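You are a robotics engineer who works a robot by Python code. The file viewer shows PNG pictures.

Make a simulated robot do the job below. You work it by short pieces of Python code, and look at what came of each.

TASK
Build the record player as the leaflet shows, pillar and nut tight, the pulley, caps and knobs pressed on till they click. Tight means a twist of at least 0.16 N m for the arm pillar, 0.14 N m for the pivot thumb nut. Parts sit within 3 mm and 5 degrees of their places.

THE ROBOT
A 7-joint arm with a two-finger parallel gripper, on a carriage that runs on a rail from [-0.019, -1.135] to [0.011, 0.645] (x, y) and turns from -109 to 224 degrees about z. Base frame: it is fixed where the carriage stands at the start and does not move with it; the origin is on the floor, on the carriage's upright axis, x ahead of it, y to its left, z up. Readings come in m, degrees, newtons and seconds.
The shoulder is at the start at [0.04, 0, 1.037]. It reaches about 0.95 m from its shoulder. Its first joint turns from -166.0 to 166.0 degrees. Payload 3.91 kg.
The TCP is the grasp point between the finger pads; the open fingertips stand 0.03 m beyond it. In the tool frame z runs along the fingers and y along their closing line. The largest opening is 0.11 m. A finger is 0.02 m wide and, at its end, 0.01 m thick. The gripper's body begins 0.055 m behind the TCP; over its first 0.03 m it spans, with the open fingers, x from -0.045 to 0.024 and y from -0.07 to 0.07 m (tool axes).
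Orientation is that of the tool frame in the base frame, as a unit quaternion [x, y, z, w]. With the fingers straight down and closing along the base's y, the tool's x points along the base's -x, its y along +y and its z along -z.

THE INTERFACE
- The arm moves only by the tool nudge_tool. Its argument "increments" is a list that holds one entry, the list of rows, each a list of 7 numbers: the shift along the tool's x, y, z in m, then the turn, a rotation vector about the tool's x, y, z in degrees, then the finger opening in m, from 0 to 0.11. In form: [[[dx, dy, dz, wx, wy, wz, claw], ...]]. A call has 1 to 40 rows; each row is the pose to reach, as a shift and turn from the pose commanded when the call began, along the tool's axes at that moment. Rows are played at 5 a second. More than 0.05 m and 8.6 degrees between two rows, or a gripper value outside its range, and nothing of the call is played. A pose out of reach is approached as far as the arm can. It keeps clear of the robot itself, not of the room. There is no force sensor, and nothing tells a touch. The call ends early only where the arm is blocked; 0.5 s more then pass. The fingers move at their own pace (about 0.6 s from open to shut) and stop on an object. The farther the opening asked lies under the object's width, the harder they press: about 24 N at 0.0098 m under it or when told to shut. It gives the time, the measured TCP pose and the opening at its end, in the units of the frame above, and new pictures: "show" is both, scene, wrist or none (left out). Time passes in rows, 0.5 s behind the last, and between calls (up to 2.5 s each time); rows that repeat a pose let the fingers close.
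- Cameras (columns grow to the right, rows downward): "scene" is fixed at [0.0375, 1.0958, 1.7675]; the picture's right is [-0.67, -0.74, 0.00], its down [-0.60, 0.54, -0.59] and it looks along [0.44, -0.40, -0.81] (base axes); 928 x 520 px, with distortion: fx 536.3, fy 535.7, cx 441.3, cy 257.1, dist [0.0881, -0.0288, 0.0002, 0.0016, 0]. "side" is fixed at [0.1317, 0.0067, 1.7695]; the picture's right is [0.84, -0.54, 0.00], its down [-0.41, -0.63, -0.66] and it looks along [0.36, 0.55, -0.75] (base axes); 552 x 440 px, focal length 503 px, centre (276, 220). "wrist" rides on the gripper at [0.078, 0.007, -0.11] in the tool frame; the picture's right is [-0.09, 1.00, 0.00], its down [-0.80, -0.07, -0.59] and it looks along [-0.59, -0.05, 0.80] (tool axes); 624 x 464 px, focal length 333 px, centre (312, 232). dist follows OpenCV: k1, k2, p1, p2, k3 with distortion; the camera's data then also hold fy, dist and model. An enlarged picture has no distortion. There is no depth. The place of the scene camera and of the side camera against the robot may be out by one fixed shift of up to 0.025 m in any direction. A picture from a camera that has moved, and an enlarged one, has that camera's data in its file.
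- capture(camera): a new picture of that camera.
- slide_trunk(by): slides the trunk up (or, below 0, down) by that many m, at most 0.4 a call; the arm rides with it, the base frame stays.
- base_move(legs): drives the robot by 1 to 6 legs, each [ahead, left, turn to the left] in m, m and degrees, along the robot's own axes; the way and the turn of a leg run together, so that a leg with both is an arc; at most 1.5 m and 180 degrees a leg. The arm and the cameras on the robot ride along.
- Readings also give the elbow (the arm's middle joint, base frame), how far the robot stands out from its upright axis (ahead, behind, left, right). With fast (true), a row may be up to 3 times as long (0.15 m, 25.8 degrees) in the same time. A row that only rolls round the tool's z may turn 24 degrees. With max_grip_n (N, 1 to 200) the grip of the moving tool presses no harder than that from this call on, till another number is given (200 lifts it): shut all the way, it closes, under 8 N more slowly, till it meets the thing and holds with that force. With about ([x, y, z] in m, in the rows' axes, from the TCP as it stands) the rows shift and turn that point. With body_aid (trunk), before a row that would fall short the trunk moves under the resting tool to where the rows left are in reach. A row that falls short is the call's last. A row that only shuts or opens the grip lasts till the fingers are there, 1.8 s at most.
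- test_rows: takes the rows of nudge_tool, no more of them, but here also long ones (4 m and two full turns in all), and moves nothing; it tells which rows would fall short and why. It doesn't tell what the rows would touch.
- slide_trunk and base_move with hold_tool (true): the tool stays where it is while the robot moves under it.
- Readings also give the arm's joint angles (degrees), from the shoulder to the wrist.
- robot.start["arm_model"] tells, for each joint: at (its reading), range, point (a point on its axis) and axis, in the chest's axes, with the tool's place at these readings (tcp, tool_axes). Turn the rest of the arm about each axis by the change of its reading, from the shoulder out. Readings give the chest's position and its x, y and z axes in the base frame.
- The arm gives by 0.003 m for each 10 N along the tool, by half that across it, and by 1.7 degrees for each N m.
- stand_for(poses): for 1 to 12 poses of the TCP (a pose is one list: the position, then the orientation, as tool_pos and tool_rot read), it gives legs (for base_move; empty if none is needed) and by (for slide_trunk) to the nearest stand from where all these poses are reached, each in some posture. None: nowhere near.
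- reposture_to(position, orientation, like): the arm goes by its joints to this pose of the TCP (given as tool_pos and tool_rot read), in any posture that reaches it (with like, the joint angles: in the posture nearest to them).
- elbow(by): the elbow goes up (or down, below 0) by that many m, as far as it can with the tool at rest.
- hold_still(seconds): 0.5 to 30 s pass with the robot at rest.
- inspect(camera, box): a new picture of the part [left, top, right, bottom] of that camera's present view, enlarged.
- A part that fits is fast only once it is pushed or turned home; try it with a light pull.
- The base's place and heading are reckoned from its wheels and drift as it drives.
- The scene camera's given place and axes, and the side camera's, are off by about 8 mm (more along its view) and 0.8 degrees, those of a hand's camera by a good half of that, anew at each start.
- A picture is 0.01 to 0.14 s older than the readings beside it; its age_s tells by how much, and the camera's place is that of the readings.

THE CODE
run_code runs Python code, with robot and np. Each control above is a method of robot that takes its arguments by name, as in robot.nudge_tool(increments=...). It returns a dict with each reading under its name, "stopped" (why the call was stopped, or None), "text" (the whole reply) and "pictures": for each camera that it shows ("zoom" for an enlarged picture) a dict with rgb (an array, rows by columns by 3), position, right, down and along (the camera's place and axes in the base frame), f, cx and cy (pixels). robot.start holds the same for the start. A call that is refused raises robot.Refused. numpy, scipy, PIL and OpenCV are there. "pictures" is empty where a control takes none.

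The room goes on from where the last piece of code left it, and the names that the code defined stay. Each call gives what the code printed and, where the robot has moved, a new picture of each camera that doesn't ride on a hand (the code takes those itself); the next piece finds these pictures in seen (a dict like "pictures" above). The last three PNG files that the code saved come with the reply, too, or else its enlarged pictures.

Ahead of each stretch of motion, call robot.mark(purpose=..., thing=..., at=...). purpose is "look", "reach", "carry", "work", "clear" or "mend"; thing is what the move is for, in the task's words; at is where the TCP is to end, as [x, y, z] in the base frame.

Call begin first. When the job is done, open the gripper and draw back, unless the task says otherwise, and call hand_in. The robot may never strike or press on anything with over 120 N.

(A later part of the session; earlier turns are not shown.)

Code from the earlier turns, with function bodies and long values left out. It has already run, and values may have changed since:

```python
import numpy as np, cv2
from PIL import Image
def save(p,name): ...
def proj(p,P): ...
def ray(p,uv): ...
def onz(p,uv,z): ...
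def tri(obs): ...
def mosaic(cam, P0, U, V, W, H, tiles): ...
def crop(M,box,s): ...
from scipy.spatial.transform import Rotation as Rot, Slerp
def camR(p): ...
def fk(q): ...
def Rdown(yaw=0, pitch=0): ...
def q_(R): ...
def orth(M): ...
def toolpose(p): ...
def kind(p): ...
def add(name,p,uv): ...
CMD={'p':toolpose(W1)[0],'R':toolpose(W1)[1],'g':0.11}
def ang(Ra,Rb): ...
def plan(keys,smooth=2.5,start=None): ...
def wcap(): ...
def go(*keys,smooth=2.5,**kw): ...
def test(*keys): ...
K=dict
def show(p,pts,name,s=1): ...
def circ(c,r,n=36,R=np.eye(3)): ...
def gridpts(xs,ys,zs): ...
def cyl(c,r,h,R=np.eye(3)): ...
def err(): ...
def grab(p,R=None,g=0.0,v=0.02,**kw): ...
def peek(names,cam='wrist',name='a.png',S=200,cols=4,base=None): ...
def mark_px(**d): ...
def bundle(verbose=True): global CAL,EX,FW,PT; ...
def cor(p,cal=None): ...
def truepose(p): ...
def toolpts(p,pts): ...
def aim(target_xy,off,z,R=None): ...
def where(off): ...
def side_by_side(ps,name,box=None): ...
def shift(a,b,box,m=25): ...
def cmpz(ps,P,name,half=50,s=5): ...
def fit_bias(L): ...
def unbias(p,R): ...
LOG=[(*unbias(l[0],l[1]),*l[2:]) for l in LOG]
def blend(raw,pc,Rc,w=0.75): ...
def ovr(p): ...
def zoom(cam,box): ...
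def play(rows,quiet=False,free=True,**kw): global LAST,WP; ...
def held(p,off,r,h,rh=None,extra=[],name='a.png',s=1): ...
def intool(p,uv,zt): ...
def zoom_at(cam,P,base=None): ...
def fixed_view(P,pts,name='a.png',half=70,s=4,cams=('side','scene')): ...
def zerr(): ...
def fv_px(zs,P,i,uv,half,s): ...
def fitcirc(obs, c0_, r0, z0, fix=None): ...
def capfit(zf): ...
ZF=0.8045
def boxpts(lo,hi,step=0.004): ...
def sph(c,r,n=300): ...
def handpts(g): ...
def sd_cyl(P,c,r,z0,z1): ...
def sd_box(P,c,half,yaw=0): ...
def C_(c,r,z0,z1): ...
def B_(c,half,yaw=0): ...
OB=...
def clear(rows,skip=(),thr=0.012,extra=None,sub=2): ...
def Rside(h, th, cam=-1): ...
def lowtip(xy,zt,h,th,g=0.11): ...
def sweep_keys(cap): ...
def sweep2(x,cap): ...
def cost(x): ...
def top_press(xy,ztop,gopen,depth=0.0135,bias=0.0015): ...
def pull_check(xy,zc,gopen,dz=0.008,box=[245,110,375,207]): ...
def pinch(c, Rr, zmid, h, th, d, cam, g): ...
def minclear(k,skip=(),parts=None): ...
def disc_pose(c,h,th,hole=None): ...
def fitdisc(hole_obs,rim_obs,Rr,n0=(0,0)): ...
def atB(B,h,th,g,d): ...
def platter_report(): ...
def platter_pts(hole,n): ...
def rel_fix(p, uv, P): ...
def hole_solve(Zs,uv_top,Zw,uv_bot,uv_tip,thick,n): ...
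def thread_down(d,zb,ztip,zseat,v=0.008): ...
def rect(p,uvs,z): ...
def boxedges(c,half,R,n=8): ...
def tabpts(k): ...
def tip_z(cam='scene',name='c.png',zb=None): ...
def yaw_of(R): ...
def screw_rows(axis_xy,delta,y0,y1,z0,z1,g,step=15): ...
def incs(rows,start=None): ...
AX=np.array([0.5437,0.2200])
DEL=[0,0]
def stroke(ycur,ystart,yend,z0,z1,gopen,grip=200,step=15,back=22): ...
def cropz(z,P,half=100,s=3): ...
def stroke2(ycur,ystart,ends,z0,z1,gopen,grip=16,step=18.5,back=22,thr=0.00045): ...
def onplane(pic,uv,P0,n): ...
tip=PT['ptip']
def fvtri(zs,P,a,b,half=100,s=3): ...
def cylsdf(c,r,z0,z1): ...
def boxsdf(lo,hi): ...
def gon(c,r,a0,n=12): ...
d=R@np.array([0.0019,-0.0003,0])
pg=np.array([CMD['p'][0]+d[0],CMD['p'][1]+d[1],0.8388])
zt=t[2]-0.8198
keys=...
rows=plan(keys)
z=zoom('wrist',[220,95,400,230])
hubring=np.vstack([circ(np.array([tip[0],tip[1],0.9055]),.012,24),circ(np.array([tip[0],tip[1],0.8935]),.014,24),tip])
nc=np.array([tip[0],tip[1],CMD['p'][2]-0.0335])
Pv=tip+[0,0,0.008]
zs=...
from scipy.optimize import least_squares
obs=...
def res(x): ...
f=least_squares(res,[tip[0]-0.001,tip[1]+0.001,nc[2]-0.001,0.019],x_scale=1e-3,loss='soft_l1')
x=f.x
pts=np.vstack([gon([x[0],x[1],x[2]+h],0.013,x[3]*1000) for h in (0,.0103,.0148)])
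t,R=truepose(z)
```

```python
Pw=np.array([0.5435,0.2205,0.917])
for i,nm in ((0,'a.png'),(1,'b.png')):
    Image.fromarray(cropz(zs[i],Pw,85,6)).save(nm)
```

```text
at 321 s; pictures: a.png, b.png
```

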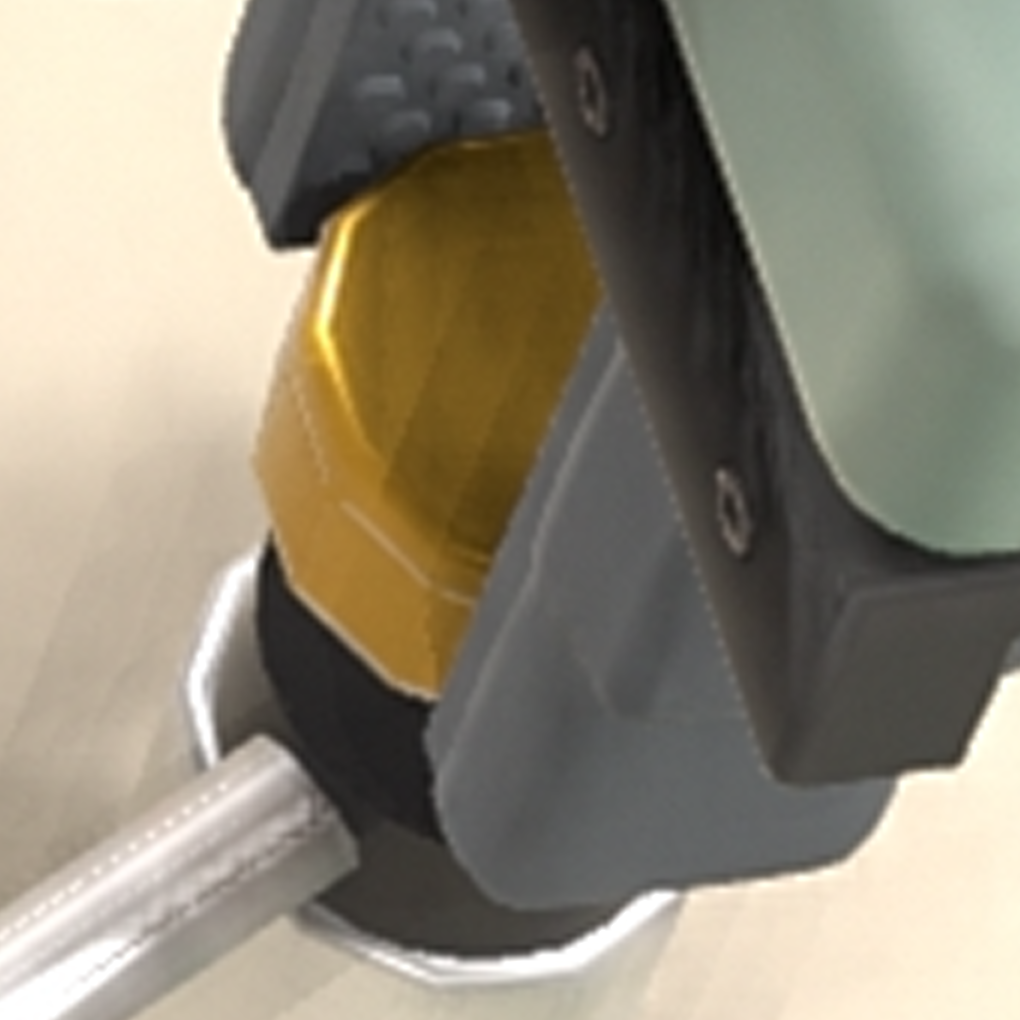

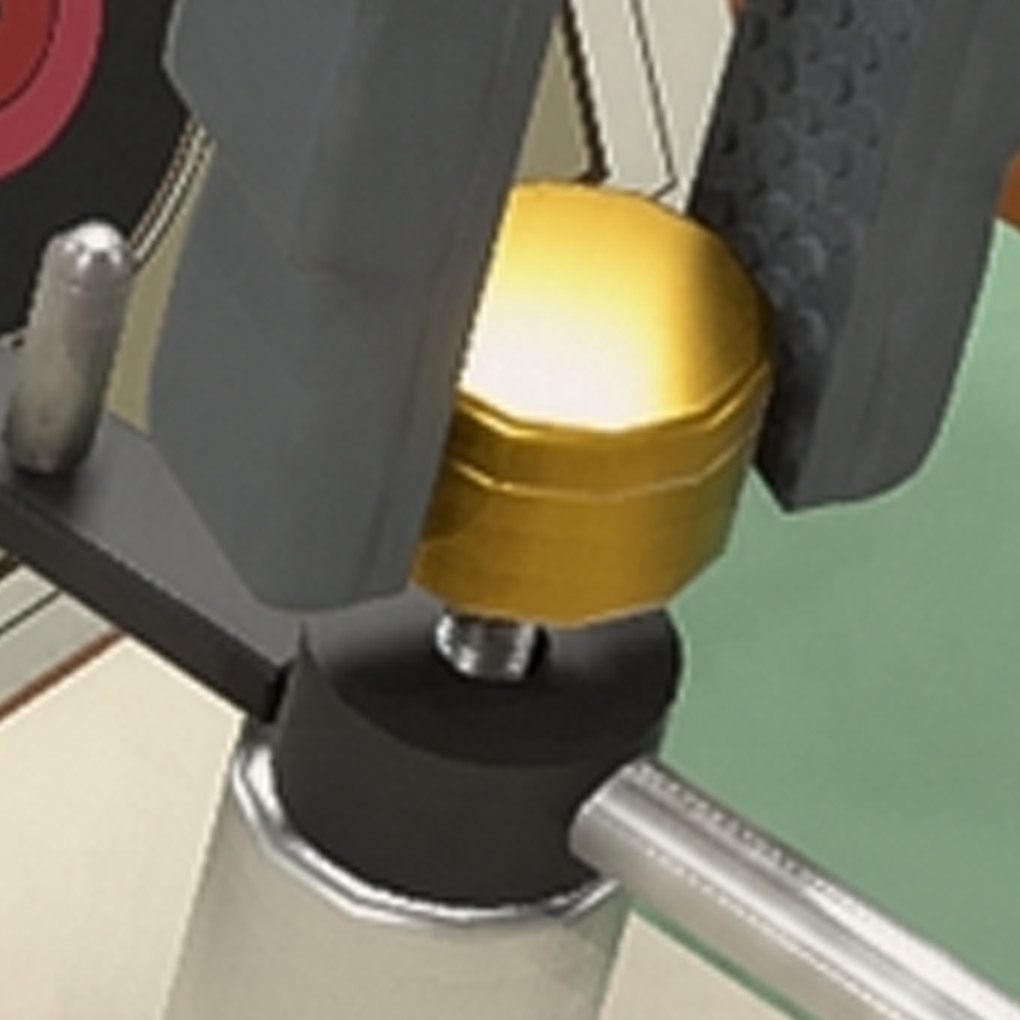

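```python
def cpx(z,P,uv,half,s):
    u,v=proj(cor(z),P)[0]*s
    return ((uv[0]+int(u-half*s)+.5)/s-.5,(uv[1]+int(v-half*s)+.5)/s-.5)
def fitgon(zs,P,half,s,obs,x0,hs):
    def res(x):
        out=[]
        for i,uv,k in obs:
            h=0 if k==0 else x[4+k]
            V=proj(cor(zs[i]),gon([x[0],x[1],x[2]+h],x[4],x[3]*1000)); q=np.array(cpx(zs[i],P,uv,half,s))
            d=V-q; out+=list(d[np.argmin((d**2).sum(1))])
        return np.array(out)
    f=least_squares(res,list(x0)+list(hs),x_scale=1e-3,loss='soft_l1'); print(np.round(f.x,4),np.round(f.fun,1)); return f.x
obs=[(0,(252,463),0),(0,(293,585),0),(0,(400,688),0),(0,(290,367),1),(0,(338,503),1),(0,(437,594),1),(0,(325,222),2),(0,(432,148),2),
     (1,(478,615),0),(1,(570,625),0),(1,(665,603),0),(1,(724,548),0),(1,(500,487),1),(1,(596,496),1),(1,(690,479),1),(1,(540,180),2),(1,(640,192),2)]
xn=fitgon(zs,Pw,85,6,obs,[0.5425,0.2209,0.9206,0.022,0.013],[0.0103,0.0145])
obs=[(0,(222,565),0),(0,(184,680),0),(0,(435,985),0),(0,(572,975),0),(1,(228,775),0),(1,(262,855),0),(1,(350,915),0),(1,(450,932),0),(1,(560,922),0)]
for a0 in (0.0,0.01,0.02): xp=fitgon(zs,Pw,85,6,obs,[0.5443,0.2194,0.893,a0,0.014],[])
```

```text
[0.5429 0.2207 0.9198 0.0211 0.0129 0.0101 0.0141] [ 0.3  0.9  0.4  0.9 -0.8 -0.3 -0.1  1.5 -1.1 -0.8 -0.7  0.1  1.1  0.4 -1.8 -0.1 -2.8 -1.3 -0.4 -0.4 -0.4 -0.3 -0.4  0.1 -0.9 -0.6  0.9  0.4  1.2 -0.3 -0.9
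 -0.5  0.1  0. ]
[0.5441 0.2195 0.8929 0.0147 0.0137] [ 0.2  0.6 -0.8  0.5 -0.3 -0.4 -0.1  0.1 -0.6  0.5 -0.2 -0.5 -0.8 -1.   0.8  0.2 -0.1 -0.5]
[0.5441 0.2195 0.8929 0.0147 0.0137] [ 0.2  0.6 -0.8  0.5 -0.3 -0.4 -0.1  0.1 -0.6  0.5 -0.2 -0.5 -0.8 -1.   0.8  0.2 -0.1 -0.5]
[0.5441 0.2195 0.8929 0.0147 0.0137] [ 0.2  0.6 -0.8  0.5 -0.3 -0.4 -0.1  0.1 -0.6  0.5 -0.2 -0.5 -0.8 -1.   0.8  0.2 -0.1 -0.5]
at 321 s; pictures: none, as the robot has not moved
```

```python
p=CMD['p']+[0.0009,-0.0011,0]; zb=0.9198
go(K(p=p-[0,0,zb-0.9165],v=0.004),K(p=p-[0,0,zb-0.9095],v=0.0025),smooth=1.5,free=False); print('zerr',zerr())
def nutview(zb,name='b.png',ang=None):
    nc=np.array([0.5441,0.2195,zb])
    return fixed_view(np.array([0.5441,0.2195,0.915]),[(np.vstack([circ(nc,.0129,24),circ(nc+[0,0,.0101],.0129,24)]),(0,0,255))],name,half=75,s=4)
zs=nutview(0.9105)
z=zoom('wrist',[220,95,400,230]); held(z,[-0.0008,0,0.0183],0.013,0.0,name='a.png',s=1)
```

```text
t 322.1 cmd [0.5446 0.2189 0.9432] cam-cmd [-0.7  1.8  1. ] deg [ 0.19  0.35 -0.13] read-cmd [ 1.5 -0.4  1.2] gap 0.0251 q [  72   75   72   74  -70   78 -158]
zerr 0.0011162663697280029
at 322 s; pictures: scene, side, b.png, a.png
```

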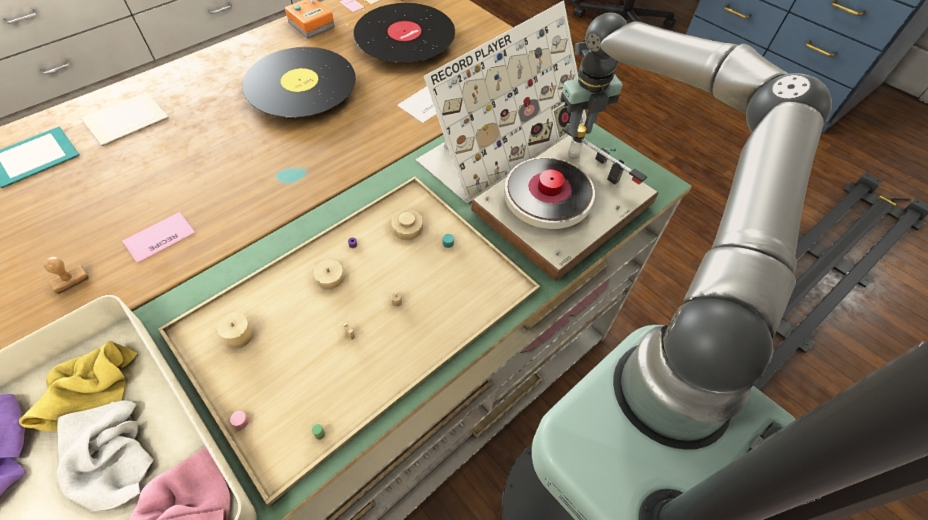

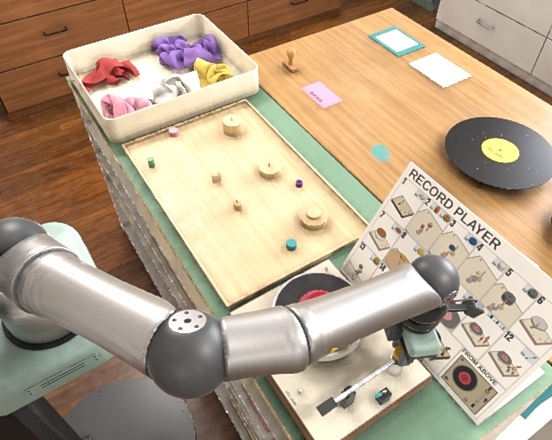

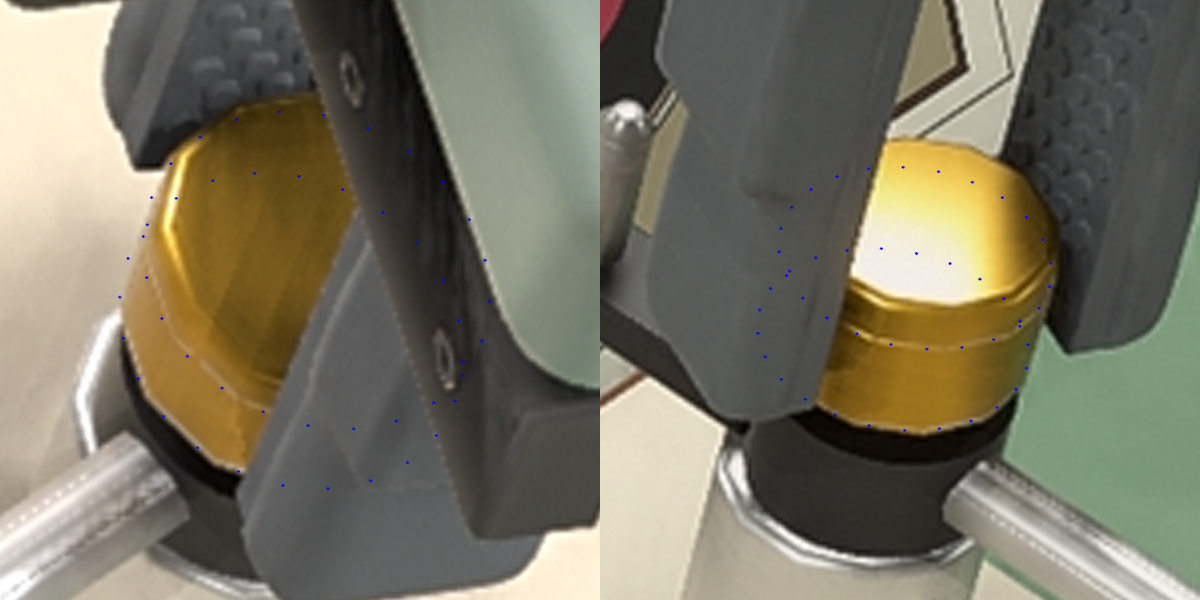

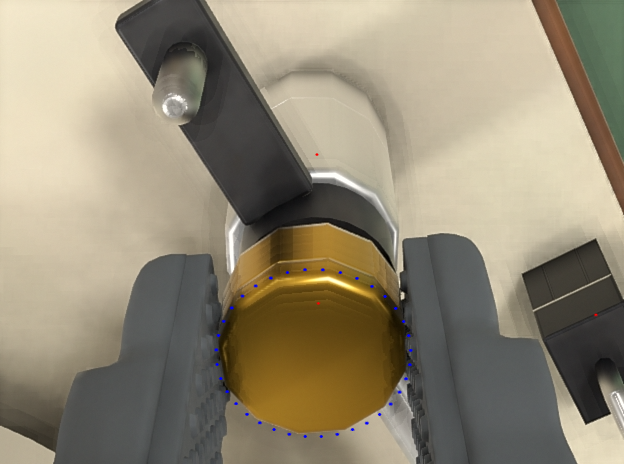

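```python
robot.mark(purpose='work',thing='pivot thumb nut',at=[float(AX[0]),float(AX[1]),0.939])
AXn=np.array([0.5438,0.2197])
p0=CMD['p'].copy(); n=20; rows=[]
for i in range(1,n+1):
    f=i/n; g=min(1,2*f)
    rows.append((np.array([p0[0]+(AXn[0]-p0[0])*g,p0[1]+(AXn[1]-p0[1])*g,p0[2]-0.0012*min(1,4*f)-0.0014*f]),Rdown(155-340*f),0.0))
play(rows,free=False); print('zerr',zerr())
zs=nutview(0.9095)
z=zoom('wrist',[220,95,400,230]); held(z,[-0.0008,0,0.0183],0.013,0.0,name='a.png',s=1)
```

```text
t 326.7 cmd [0.5438 0.2197 0.9406] cam-cmd [0.3 1.8 1.9] deg [-0.22  0.04 -0.43] read-cmd [1.3 0.1 1.5] gap 0.0251 q [ 50  54  20  75 -20  55 159]
zerr 0.0017207010900403608
at 327 s; pictures: scene, side, b.png, a.png
```

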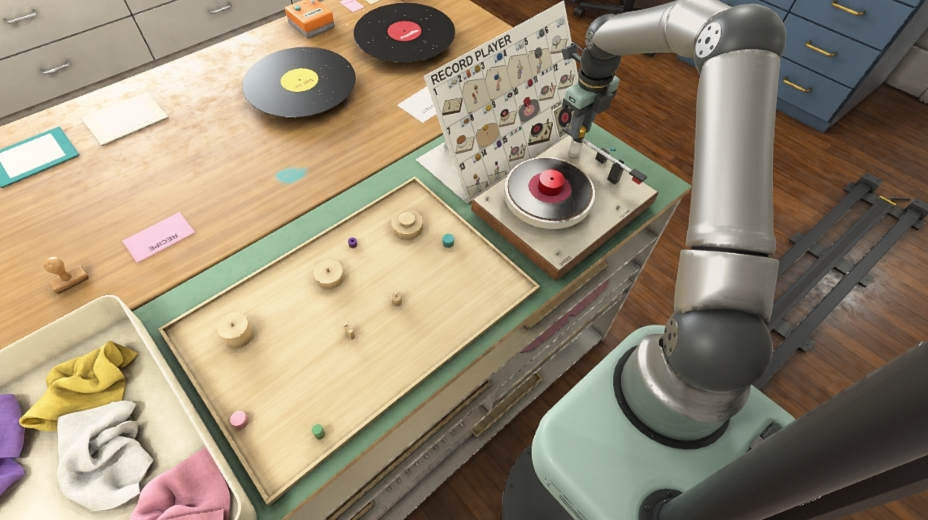

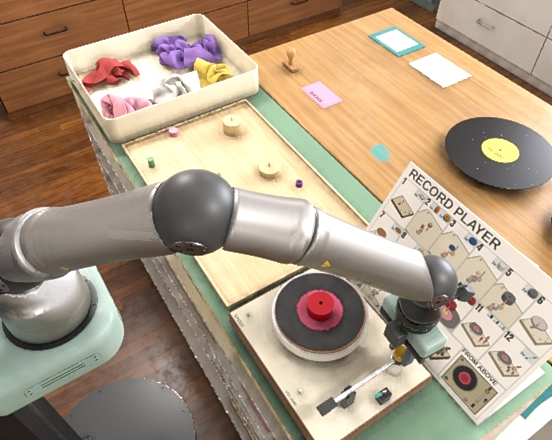

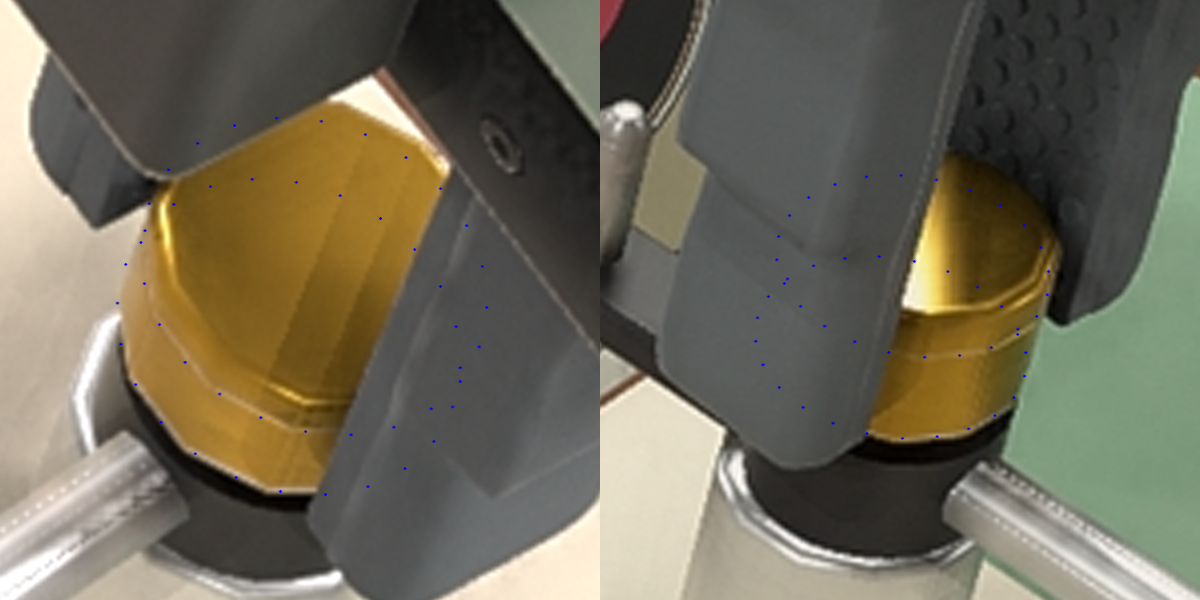

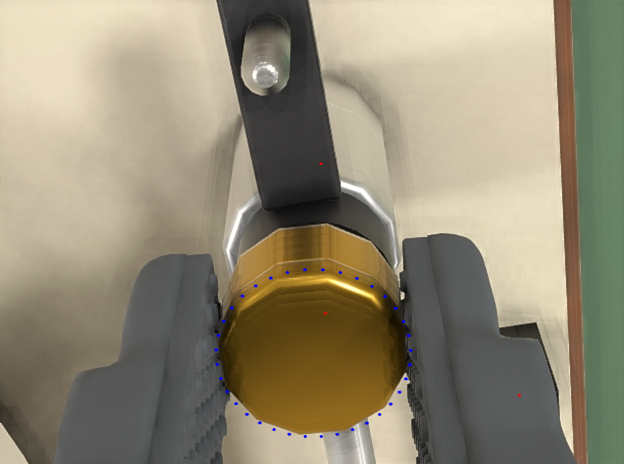

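```python
AX=AXn.copy()
stroke(-185,158,-185,0.9422,0.9402,0.034,step=18.5)
nutview(0.9085,'a.png')
stroke(-185,158,-185,0.9412,0.9392,0.034,step=18.5)
zs=nutview(0.9075)
```

```text
gap 0.0253 z 0.942 0.9423 q7 -161.1
t 335.7 cmd [0.5438 0.2197 0.9402] cam-cmd [0.6 1.5 1.2] deg [-0.11  0.01 -0.21] read-cmd [1.4 0.  1.4] gap 0.0248 q [ 51  54  21  74 -20  55 159]
gap 0.0253 z 0.9408 0.9416 q7 -161.0
t 345.1 cmd [0.5438 0.2197 0.9392] cam-cmd [0.1 1.2 1. ] deg [ 0.15  0.17 -0.21] read-cmd [1.4 0.4 0.6] gap 0.0253 q [ 52  54  22  74 -22  56 160]
at 345 s; pictures: scene, side, a.png, b.png
```

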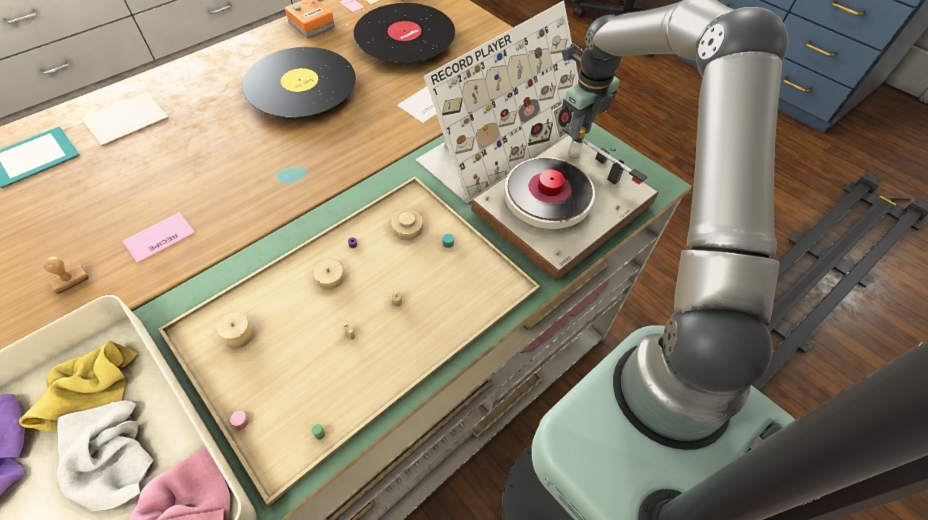

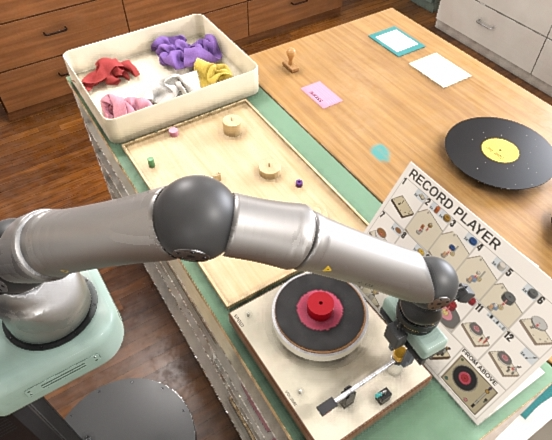

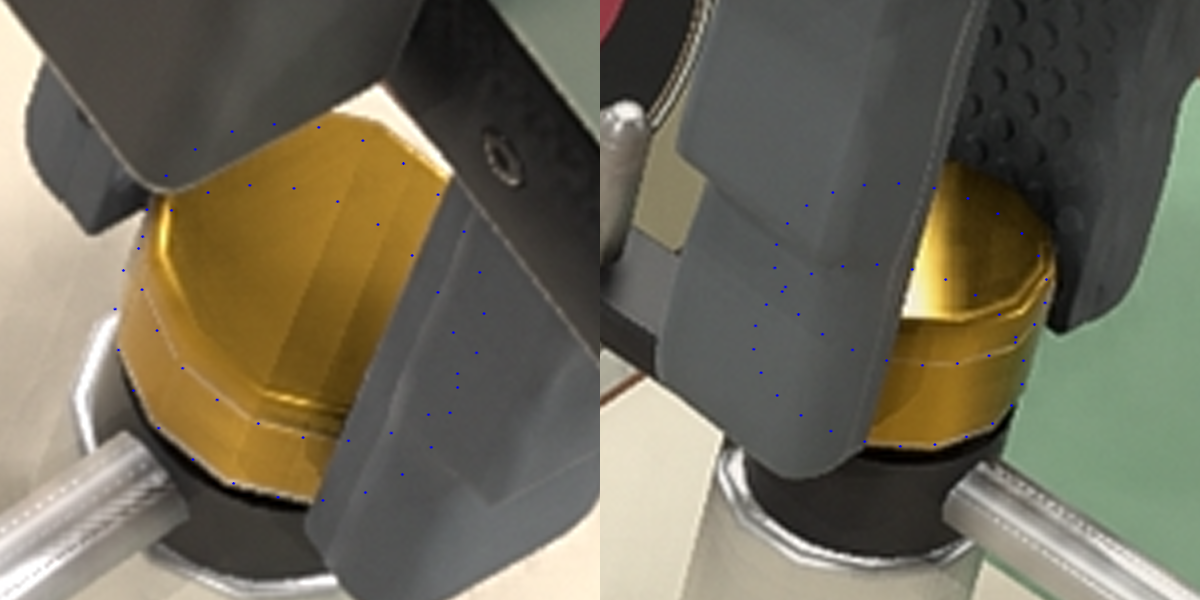

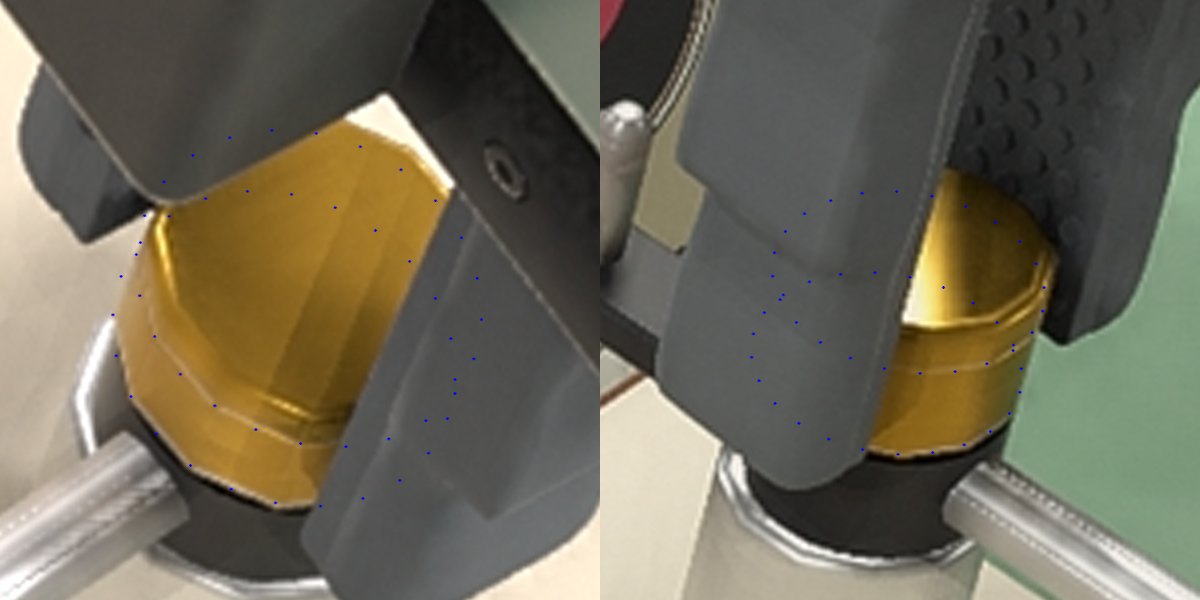

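```python
def nutphase(dbg=None,zb=0.0335):
    z=zoom('wrist',[265,140,355,207]); im=z['rgb'].astype(float); im=cv2.GaussianBlur(im,(0,0),1.2)
    m=(im[...,0]-im[...,2])/(im.sum(2)+30)
    pts=[]
    H,W=m.shape
    for u in range(int(W*0.25),int(W*0.76),4):
        col=m[:,u]>0.17; k=np.convolve(col,np.ones(12),'valid')>=12
        if k.any(): pts.append((u,np.argmax(k)))
    T=np.array([intool(z,p,zb)[:2] for p in pts])
    best=None
    for ph in np.arange(0,30,0.5):
        def res(x):
            d=T-x[:2]; a=np.degrees(np.arctan2(d[:,1],d[:,0])); r=np.hypot(d[:,0],d[:,1])
            return (r*np.cos(np.radians((a-ph+15)%30-15))-0.01256)*1000
        f=least_squares(res,[0,0],x_scale=1e-3,loss='soft_l1',f_scale=0.05)
        if best is None or f.cost<best[0]: best=(f.cost,ph,f.x,np.std(f.fun))
    if dbg:
        o=z['rgb'].copy()
        for u,v in pts: o[v,u]=(255,0,0)
        Image.fromarray(o).save(dbg)
    return best[1],np.round(best[2]*1000,1),round(best[3],3)
print(nutphase())
stroke(-185,158,-185,0.9402,0.9383,0.034,step=18.5)
print(nutphase('a.png'))
zs=nutview(0.9065)
```

```text
(np.float64(25.5), array([-1.5, -0.1]), np.float64(0.093))
gap 0.0249 z 0.9401 0.9399 q7 -160.9
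t 354.2 cmd [0.5438 0.2197 0.9383] cam-cmd [-0.2  0.4  1.3] deg [ 0.18  0.46 -0.48] read-cmd [0.4 0.4 2.3] gap 0.0249 q [ 52  55  23  74 -23  56 160]
(np.float64(9.0), array([-0.7, -0.1]), np.float64(0.109))
at 354 s; pictures: scene, side, a.png, b.png
```

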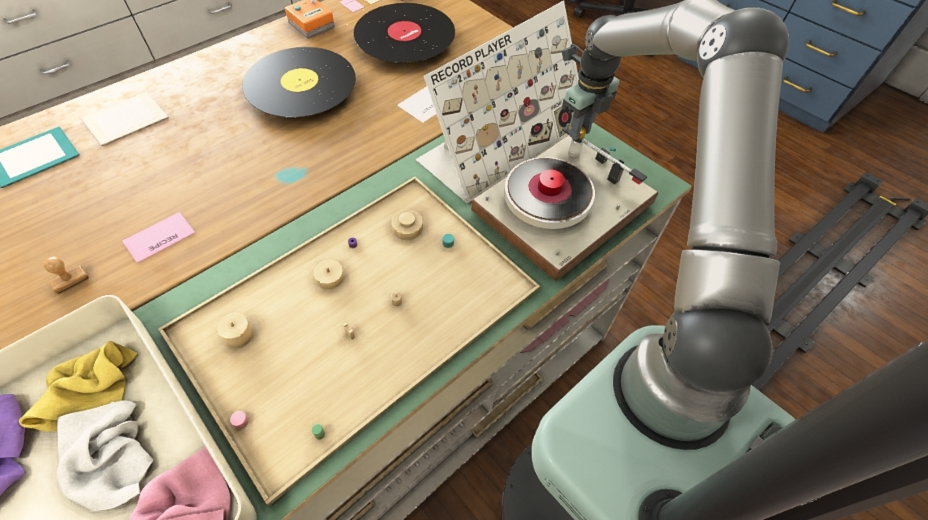

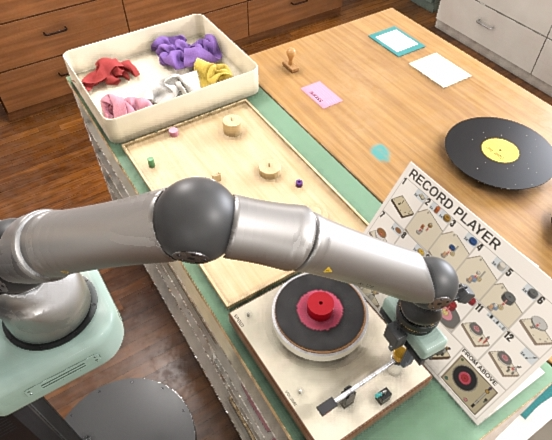

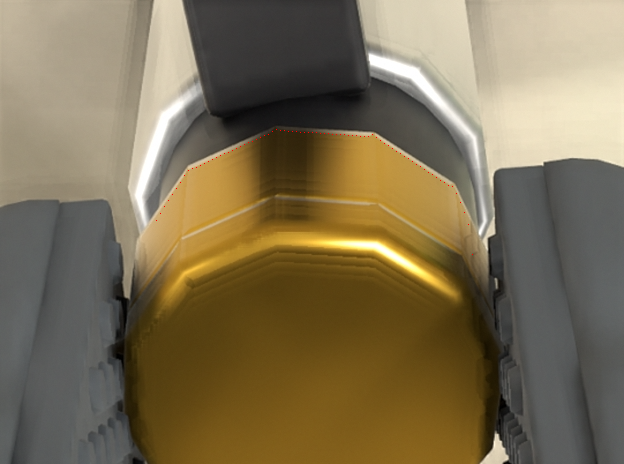

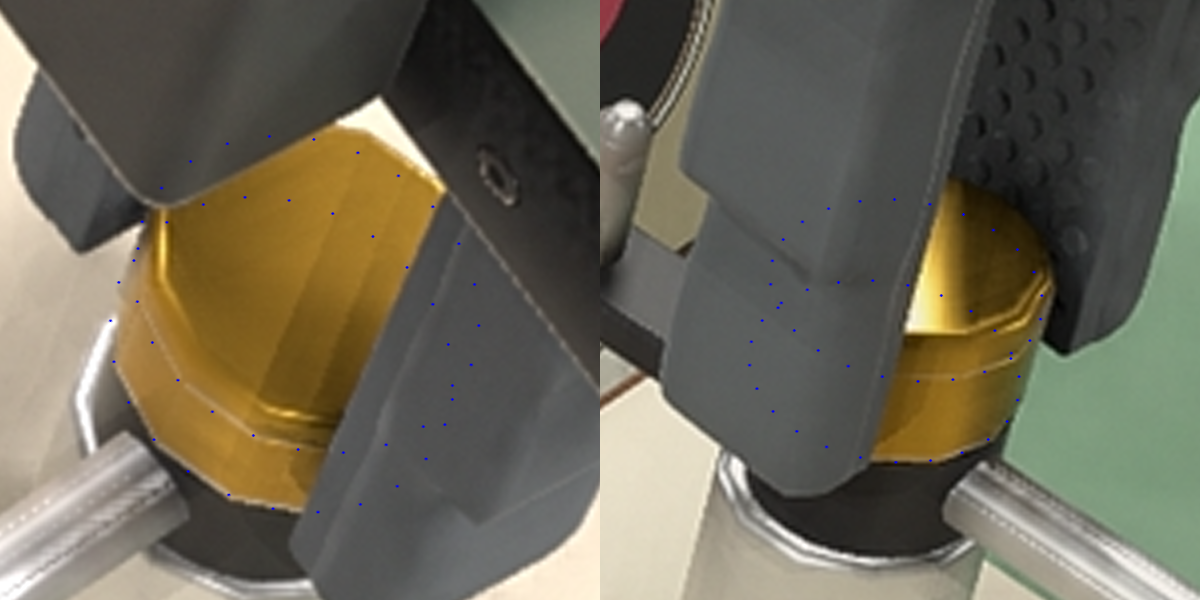

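```python
def stroke3(ycur,ystart,ends,z0,z1,gopen,grip=200,step=19,back=22):
    R=CMD['R']; p0=np.array([AX[0],AX[1],z0])
    rows=[(CMD['p'],R,gopen),(p0,R,gopen)]+screw_rows(AX,DEL,ycur,ystart,z0,z0,gopen,step=back)
    rows+=[(rows[-1][0],rows[-1][1],0.0)]
    play(rows,quiet=True,max_grip_n=grip)
    ph0=nutphase(); print('gap',LAST['finger_gap'],'z',round(LOG[-1][2][2],4),round(LOG[-1][4][2],4),ph0)
    y=ystart; z=z0-0.0005
    for e in ends:
        zn=z0+(z1-z0)*(ystart-e)/(ystart-ends[-1])
        play(screw_rows(AX,DEL,y,e,z,zn,0.0,step=step),free=False); y=e; z=zn
        ph=nutphase('a.png'); d=(ph[0]-ph0[0]+15)%30-15; print('yaw',y,ph,'lag',d)
        if abs(d)>3.5: break
    return y
ycur=stroke3(-185,158,[53,-22,-97,-142,-185],0.9392,0.9375,0.034)
zs=nutview(0.9055)
zs2=fixed_view(np.array([0.4286,0.2196,0.9]),[],'c.png',half=150,s=2)
```

```text
gap 0.0251 z 0.9396 0.9405 (np.float64(22.5), array([-0.9, -0.2]), np.float64(0.11))
t 361.0 cmd [0.5438 0.2197 0.9387] cam-cmd [ 0.2  0.3 -0.4] deg [0.03 0.01 0.37] read-cmd [0.  0.  1.4] gap 0.0248 q [ 71  70  64  75 -62  72 -59]
yaw 53 (np.float64(17.0), array([-1.8, -0.2]), np.float64(0.175)) lag -5.5
at 361 s; pictures: scene, side, a.png, b.png, c.png
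```

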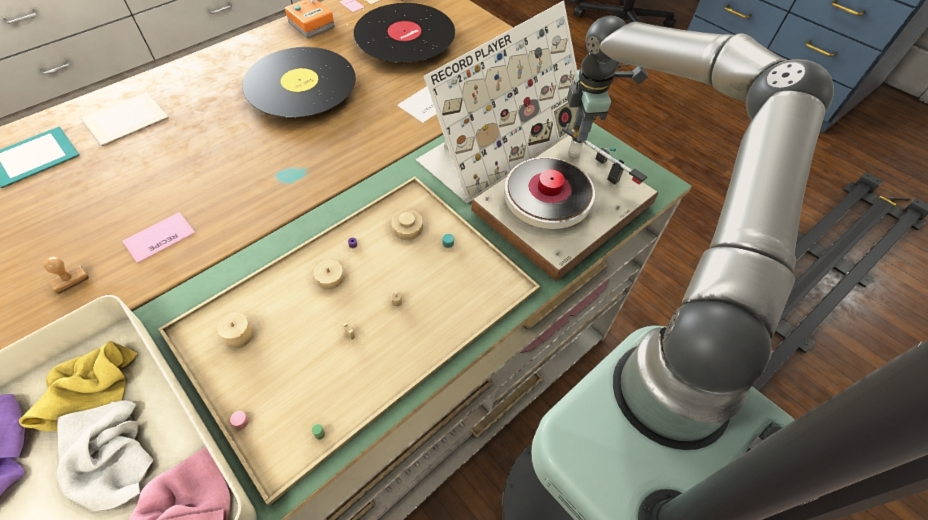

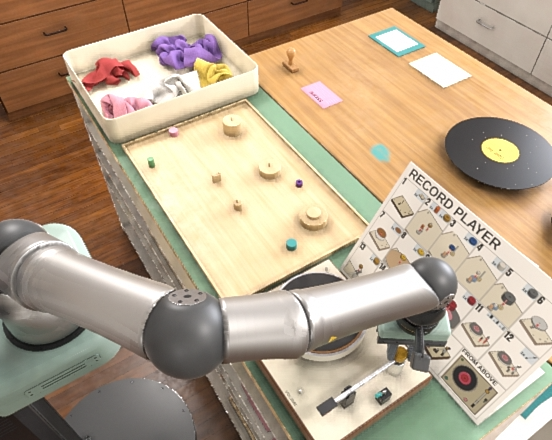

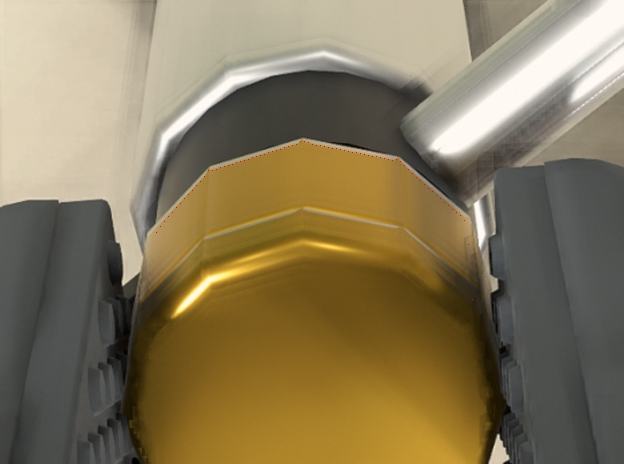

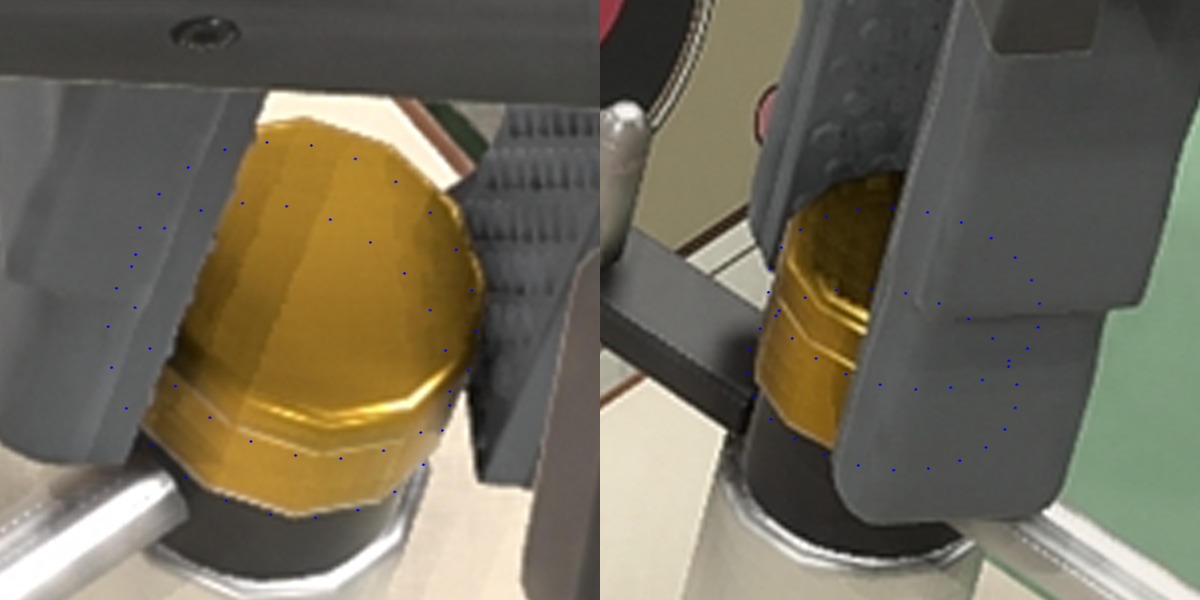

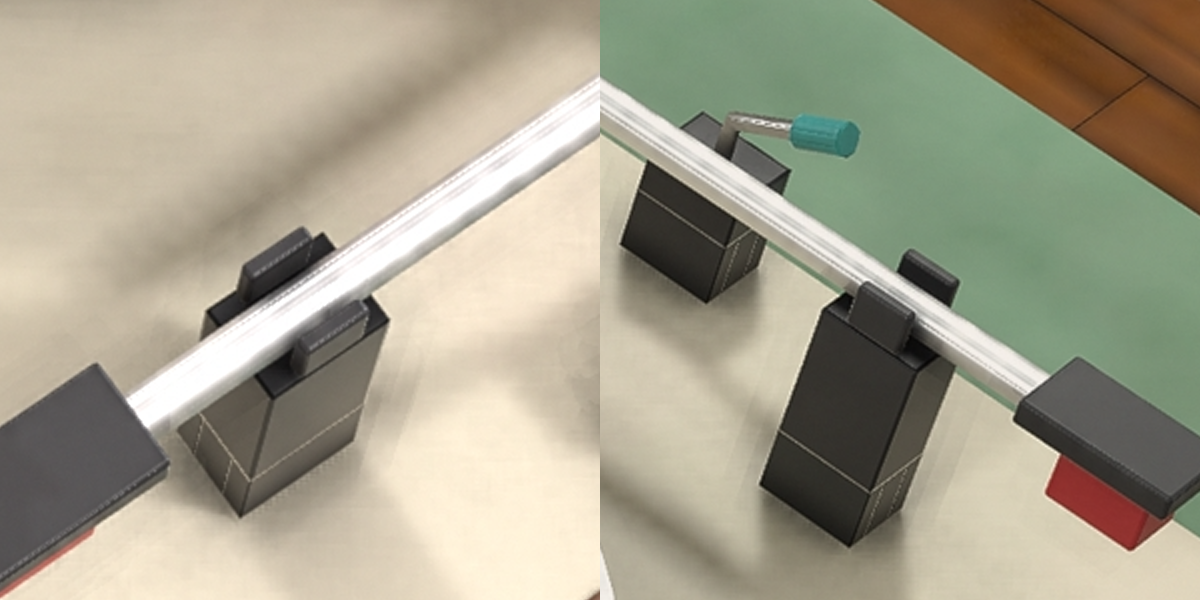

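```python
zA=zs
play(screw_rows(AX,DEL,53,31,0.9387,0.9387,0.0,step=7.5),free=False)
print(nutphase('a.png'))
L=LOG[-1]; print(np.round(np.degrees(Rot.from_matrix(L[3]@L[1].T).as_rotvec()),2),np.round(np.degrees(Rot.from_matrix(L[5]@L[1].T).as_rotvec()),2))
zs=nutview(0.9055)
```

```text
t 362.0 cmd [0.5438 0.2197 0.9387] cam-cmd [-2.5 -0.   1.4] deg [0.08 0.15 0.12] read-cmd [-1.  -0.2  1.6] gap 0.0252 q [ 70  69  61  74 -60  71 -38]
(np.float64(26.5), array([-2.9, -0.1]), np.float64(0.088))
[0.08 0.15 0.12] [0.05 0.25 0.1 ]
at 362 s; pictures: scene, side, a.png, b.png
```

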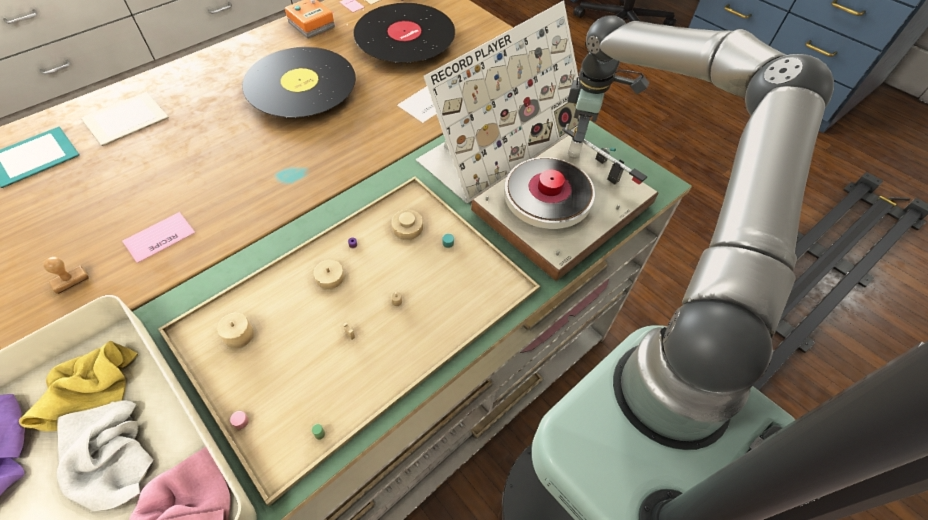

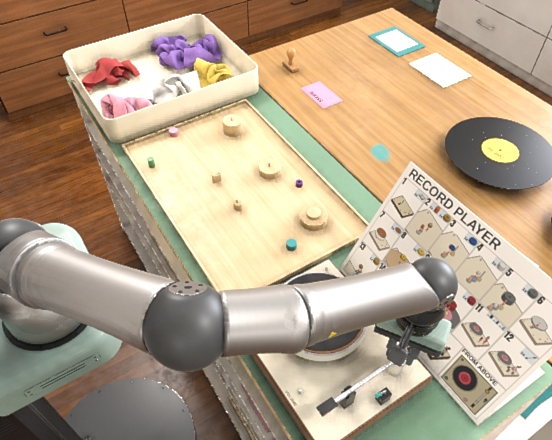

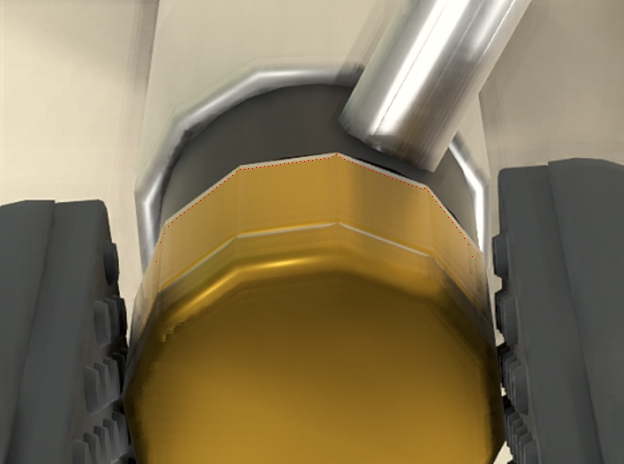

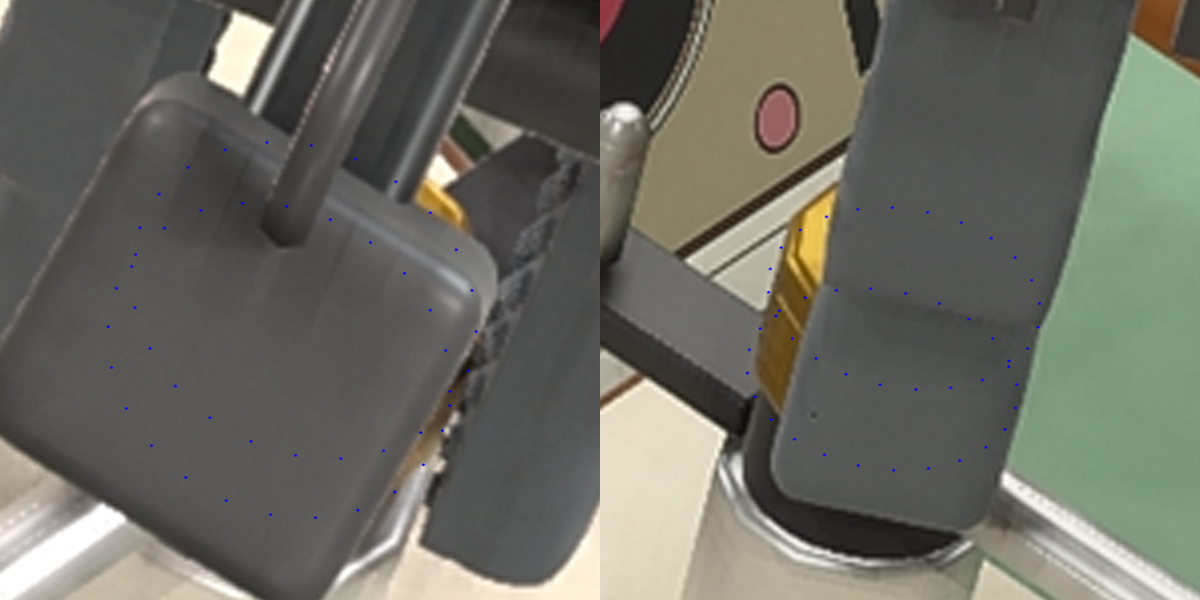

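```python
OB['nut3']=cylsdf(tip,0.013,0.906,0.9215)
PU=np.array([0.7012,0.757,0.819])
robot.mark(purpose='clear',thing='pivot thumb nut',at=[float(AX[0]),float(AX[1]),0.975])
keys=[K(g=0.036,hold=1.6),K(p=[AX[0],AX[1]+0.002,0.978],v=0.02),K(p=[0.595,0.48,0.99],R=Rdown(15),v=0.045),K(p=[PU[0]-0.006,PU[1]-0.012,0.925],R=Rdown(0),v=0.045),K(p=[PU[0],PU[1],0.871],v=0.02)]
rows=plan(keys); clear(rows[2:])
robot.mark(purpose='reach',thing='counterweight',at=[float(PU[0]),float(PU[1]),0.8375])
play(rows)
z=zoom('wrist',[220,80,400,214])
show(z,[(np.vstack([circ(PU,.01,24),circ(PU,.0035,12),circ(np.array([PU[0],PU[1],ZF]),.01,24)]),(255,0,0))],'a.png',s=2)
cwp=np.array([0.5805,0.2196,0.9135])
zsC=fixed_view(np.array([0.562,0.2196,0.908]),[(np.vstack([cwp,circ(cwp-[0,0,.0135],.003,12)]),(0,0,255))],'b.png',half=100,s=3)
```

```text
f-/nut3 3.9@1; f+/nut3 5.7@0; f-/hub3 11.7@0 | rows 20
t 366.9 cmd [0.7012 0.757  0.871 ] cam-cmd [-0.5 -0.2 -1.7] deg [ 0.03  0.2  -0.09] read-cmd [-0.5 -0.1 -1.6] gap 0.0359 q [ 12  74  51  64 -56  65  39]
at 367 s; pictures: scene, side, a.png, b.png
```

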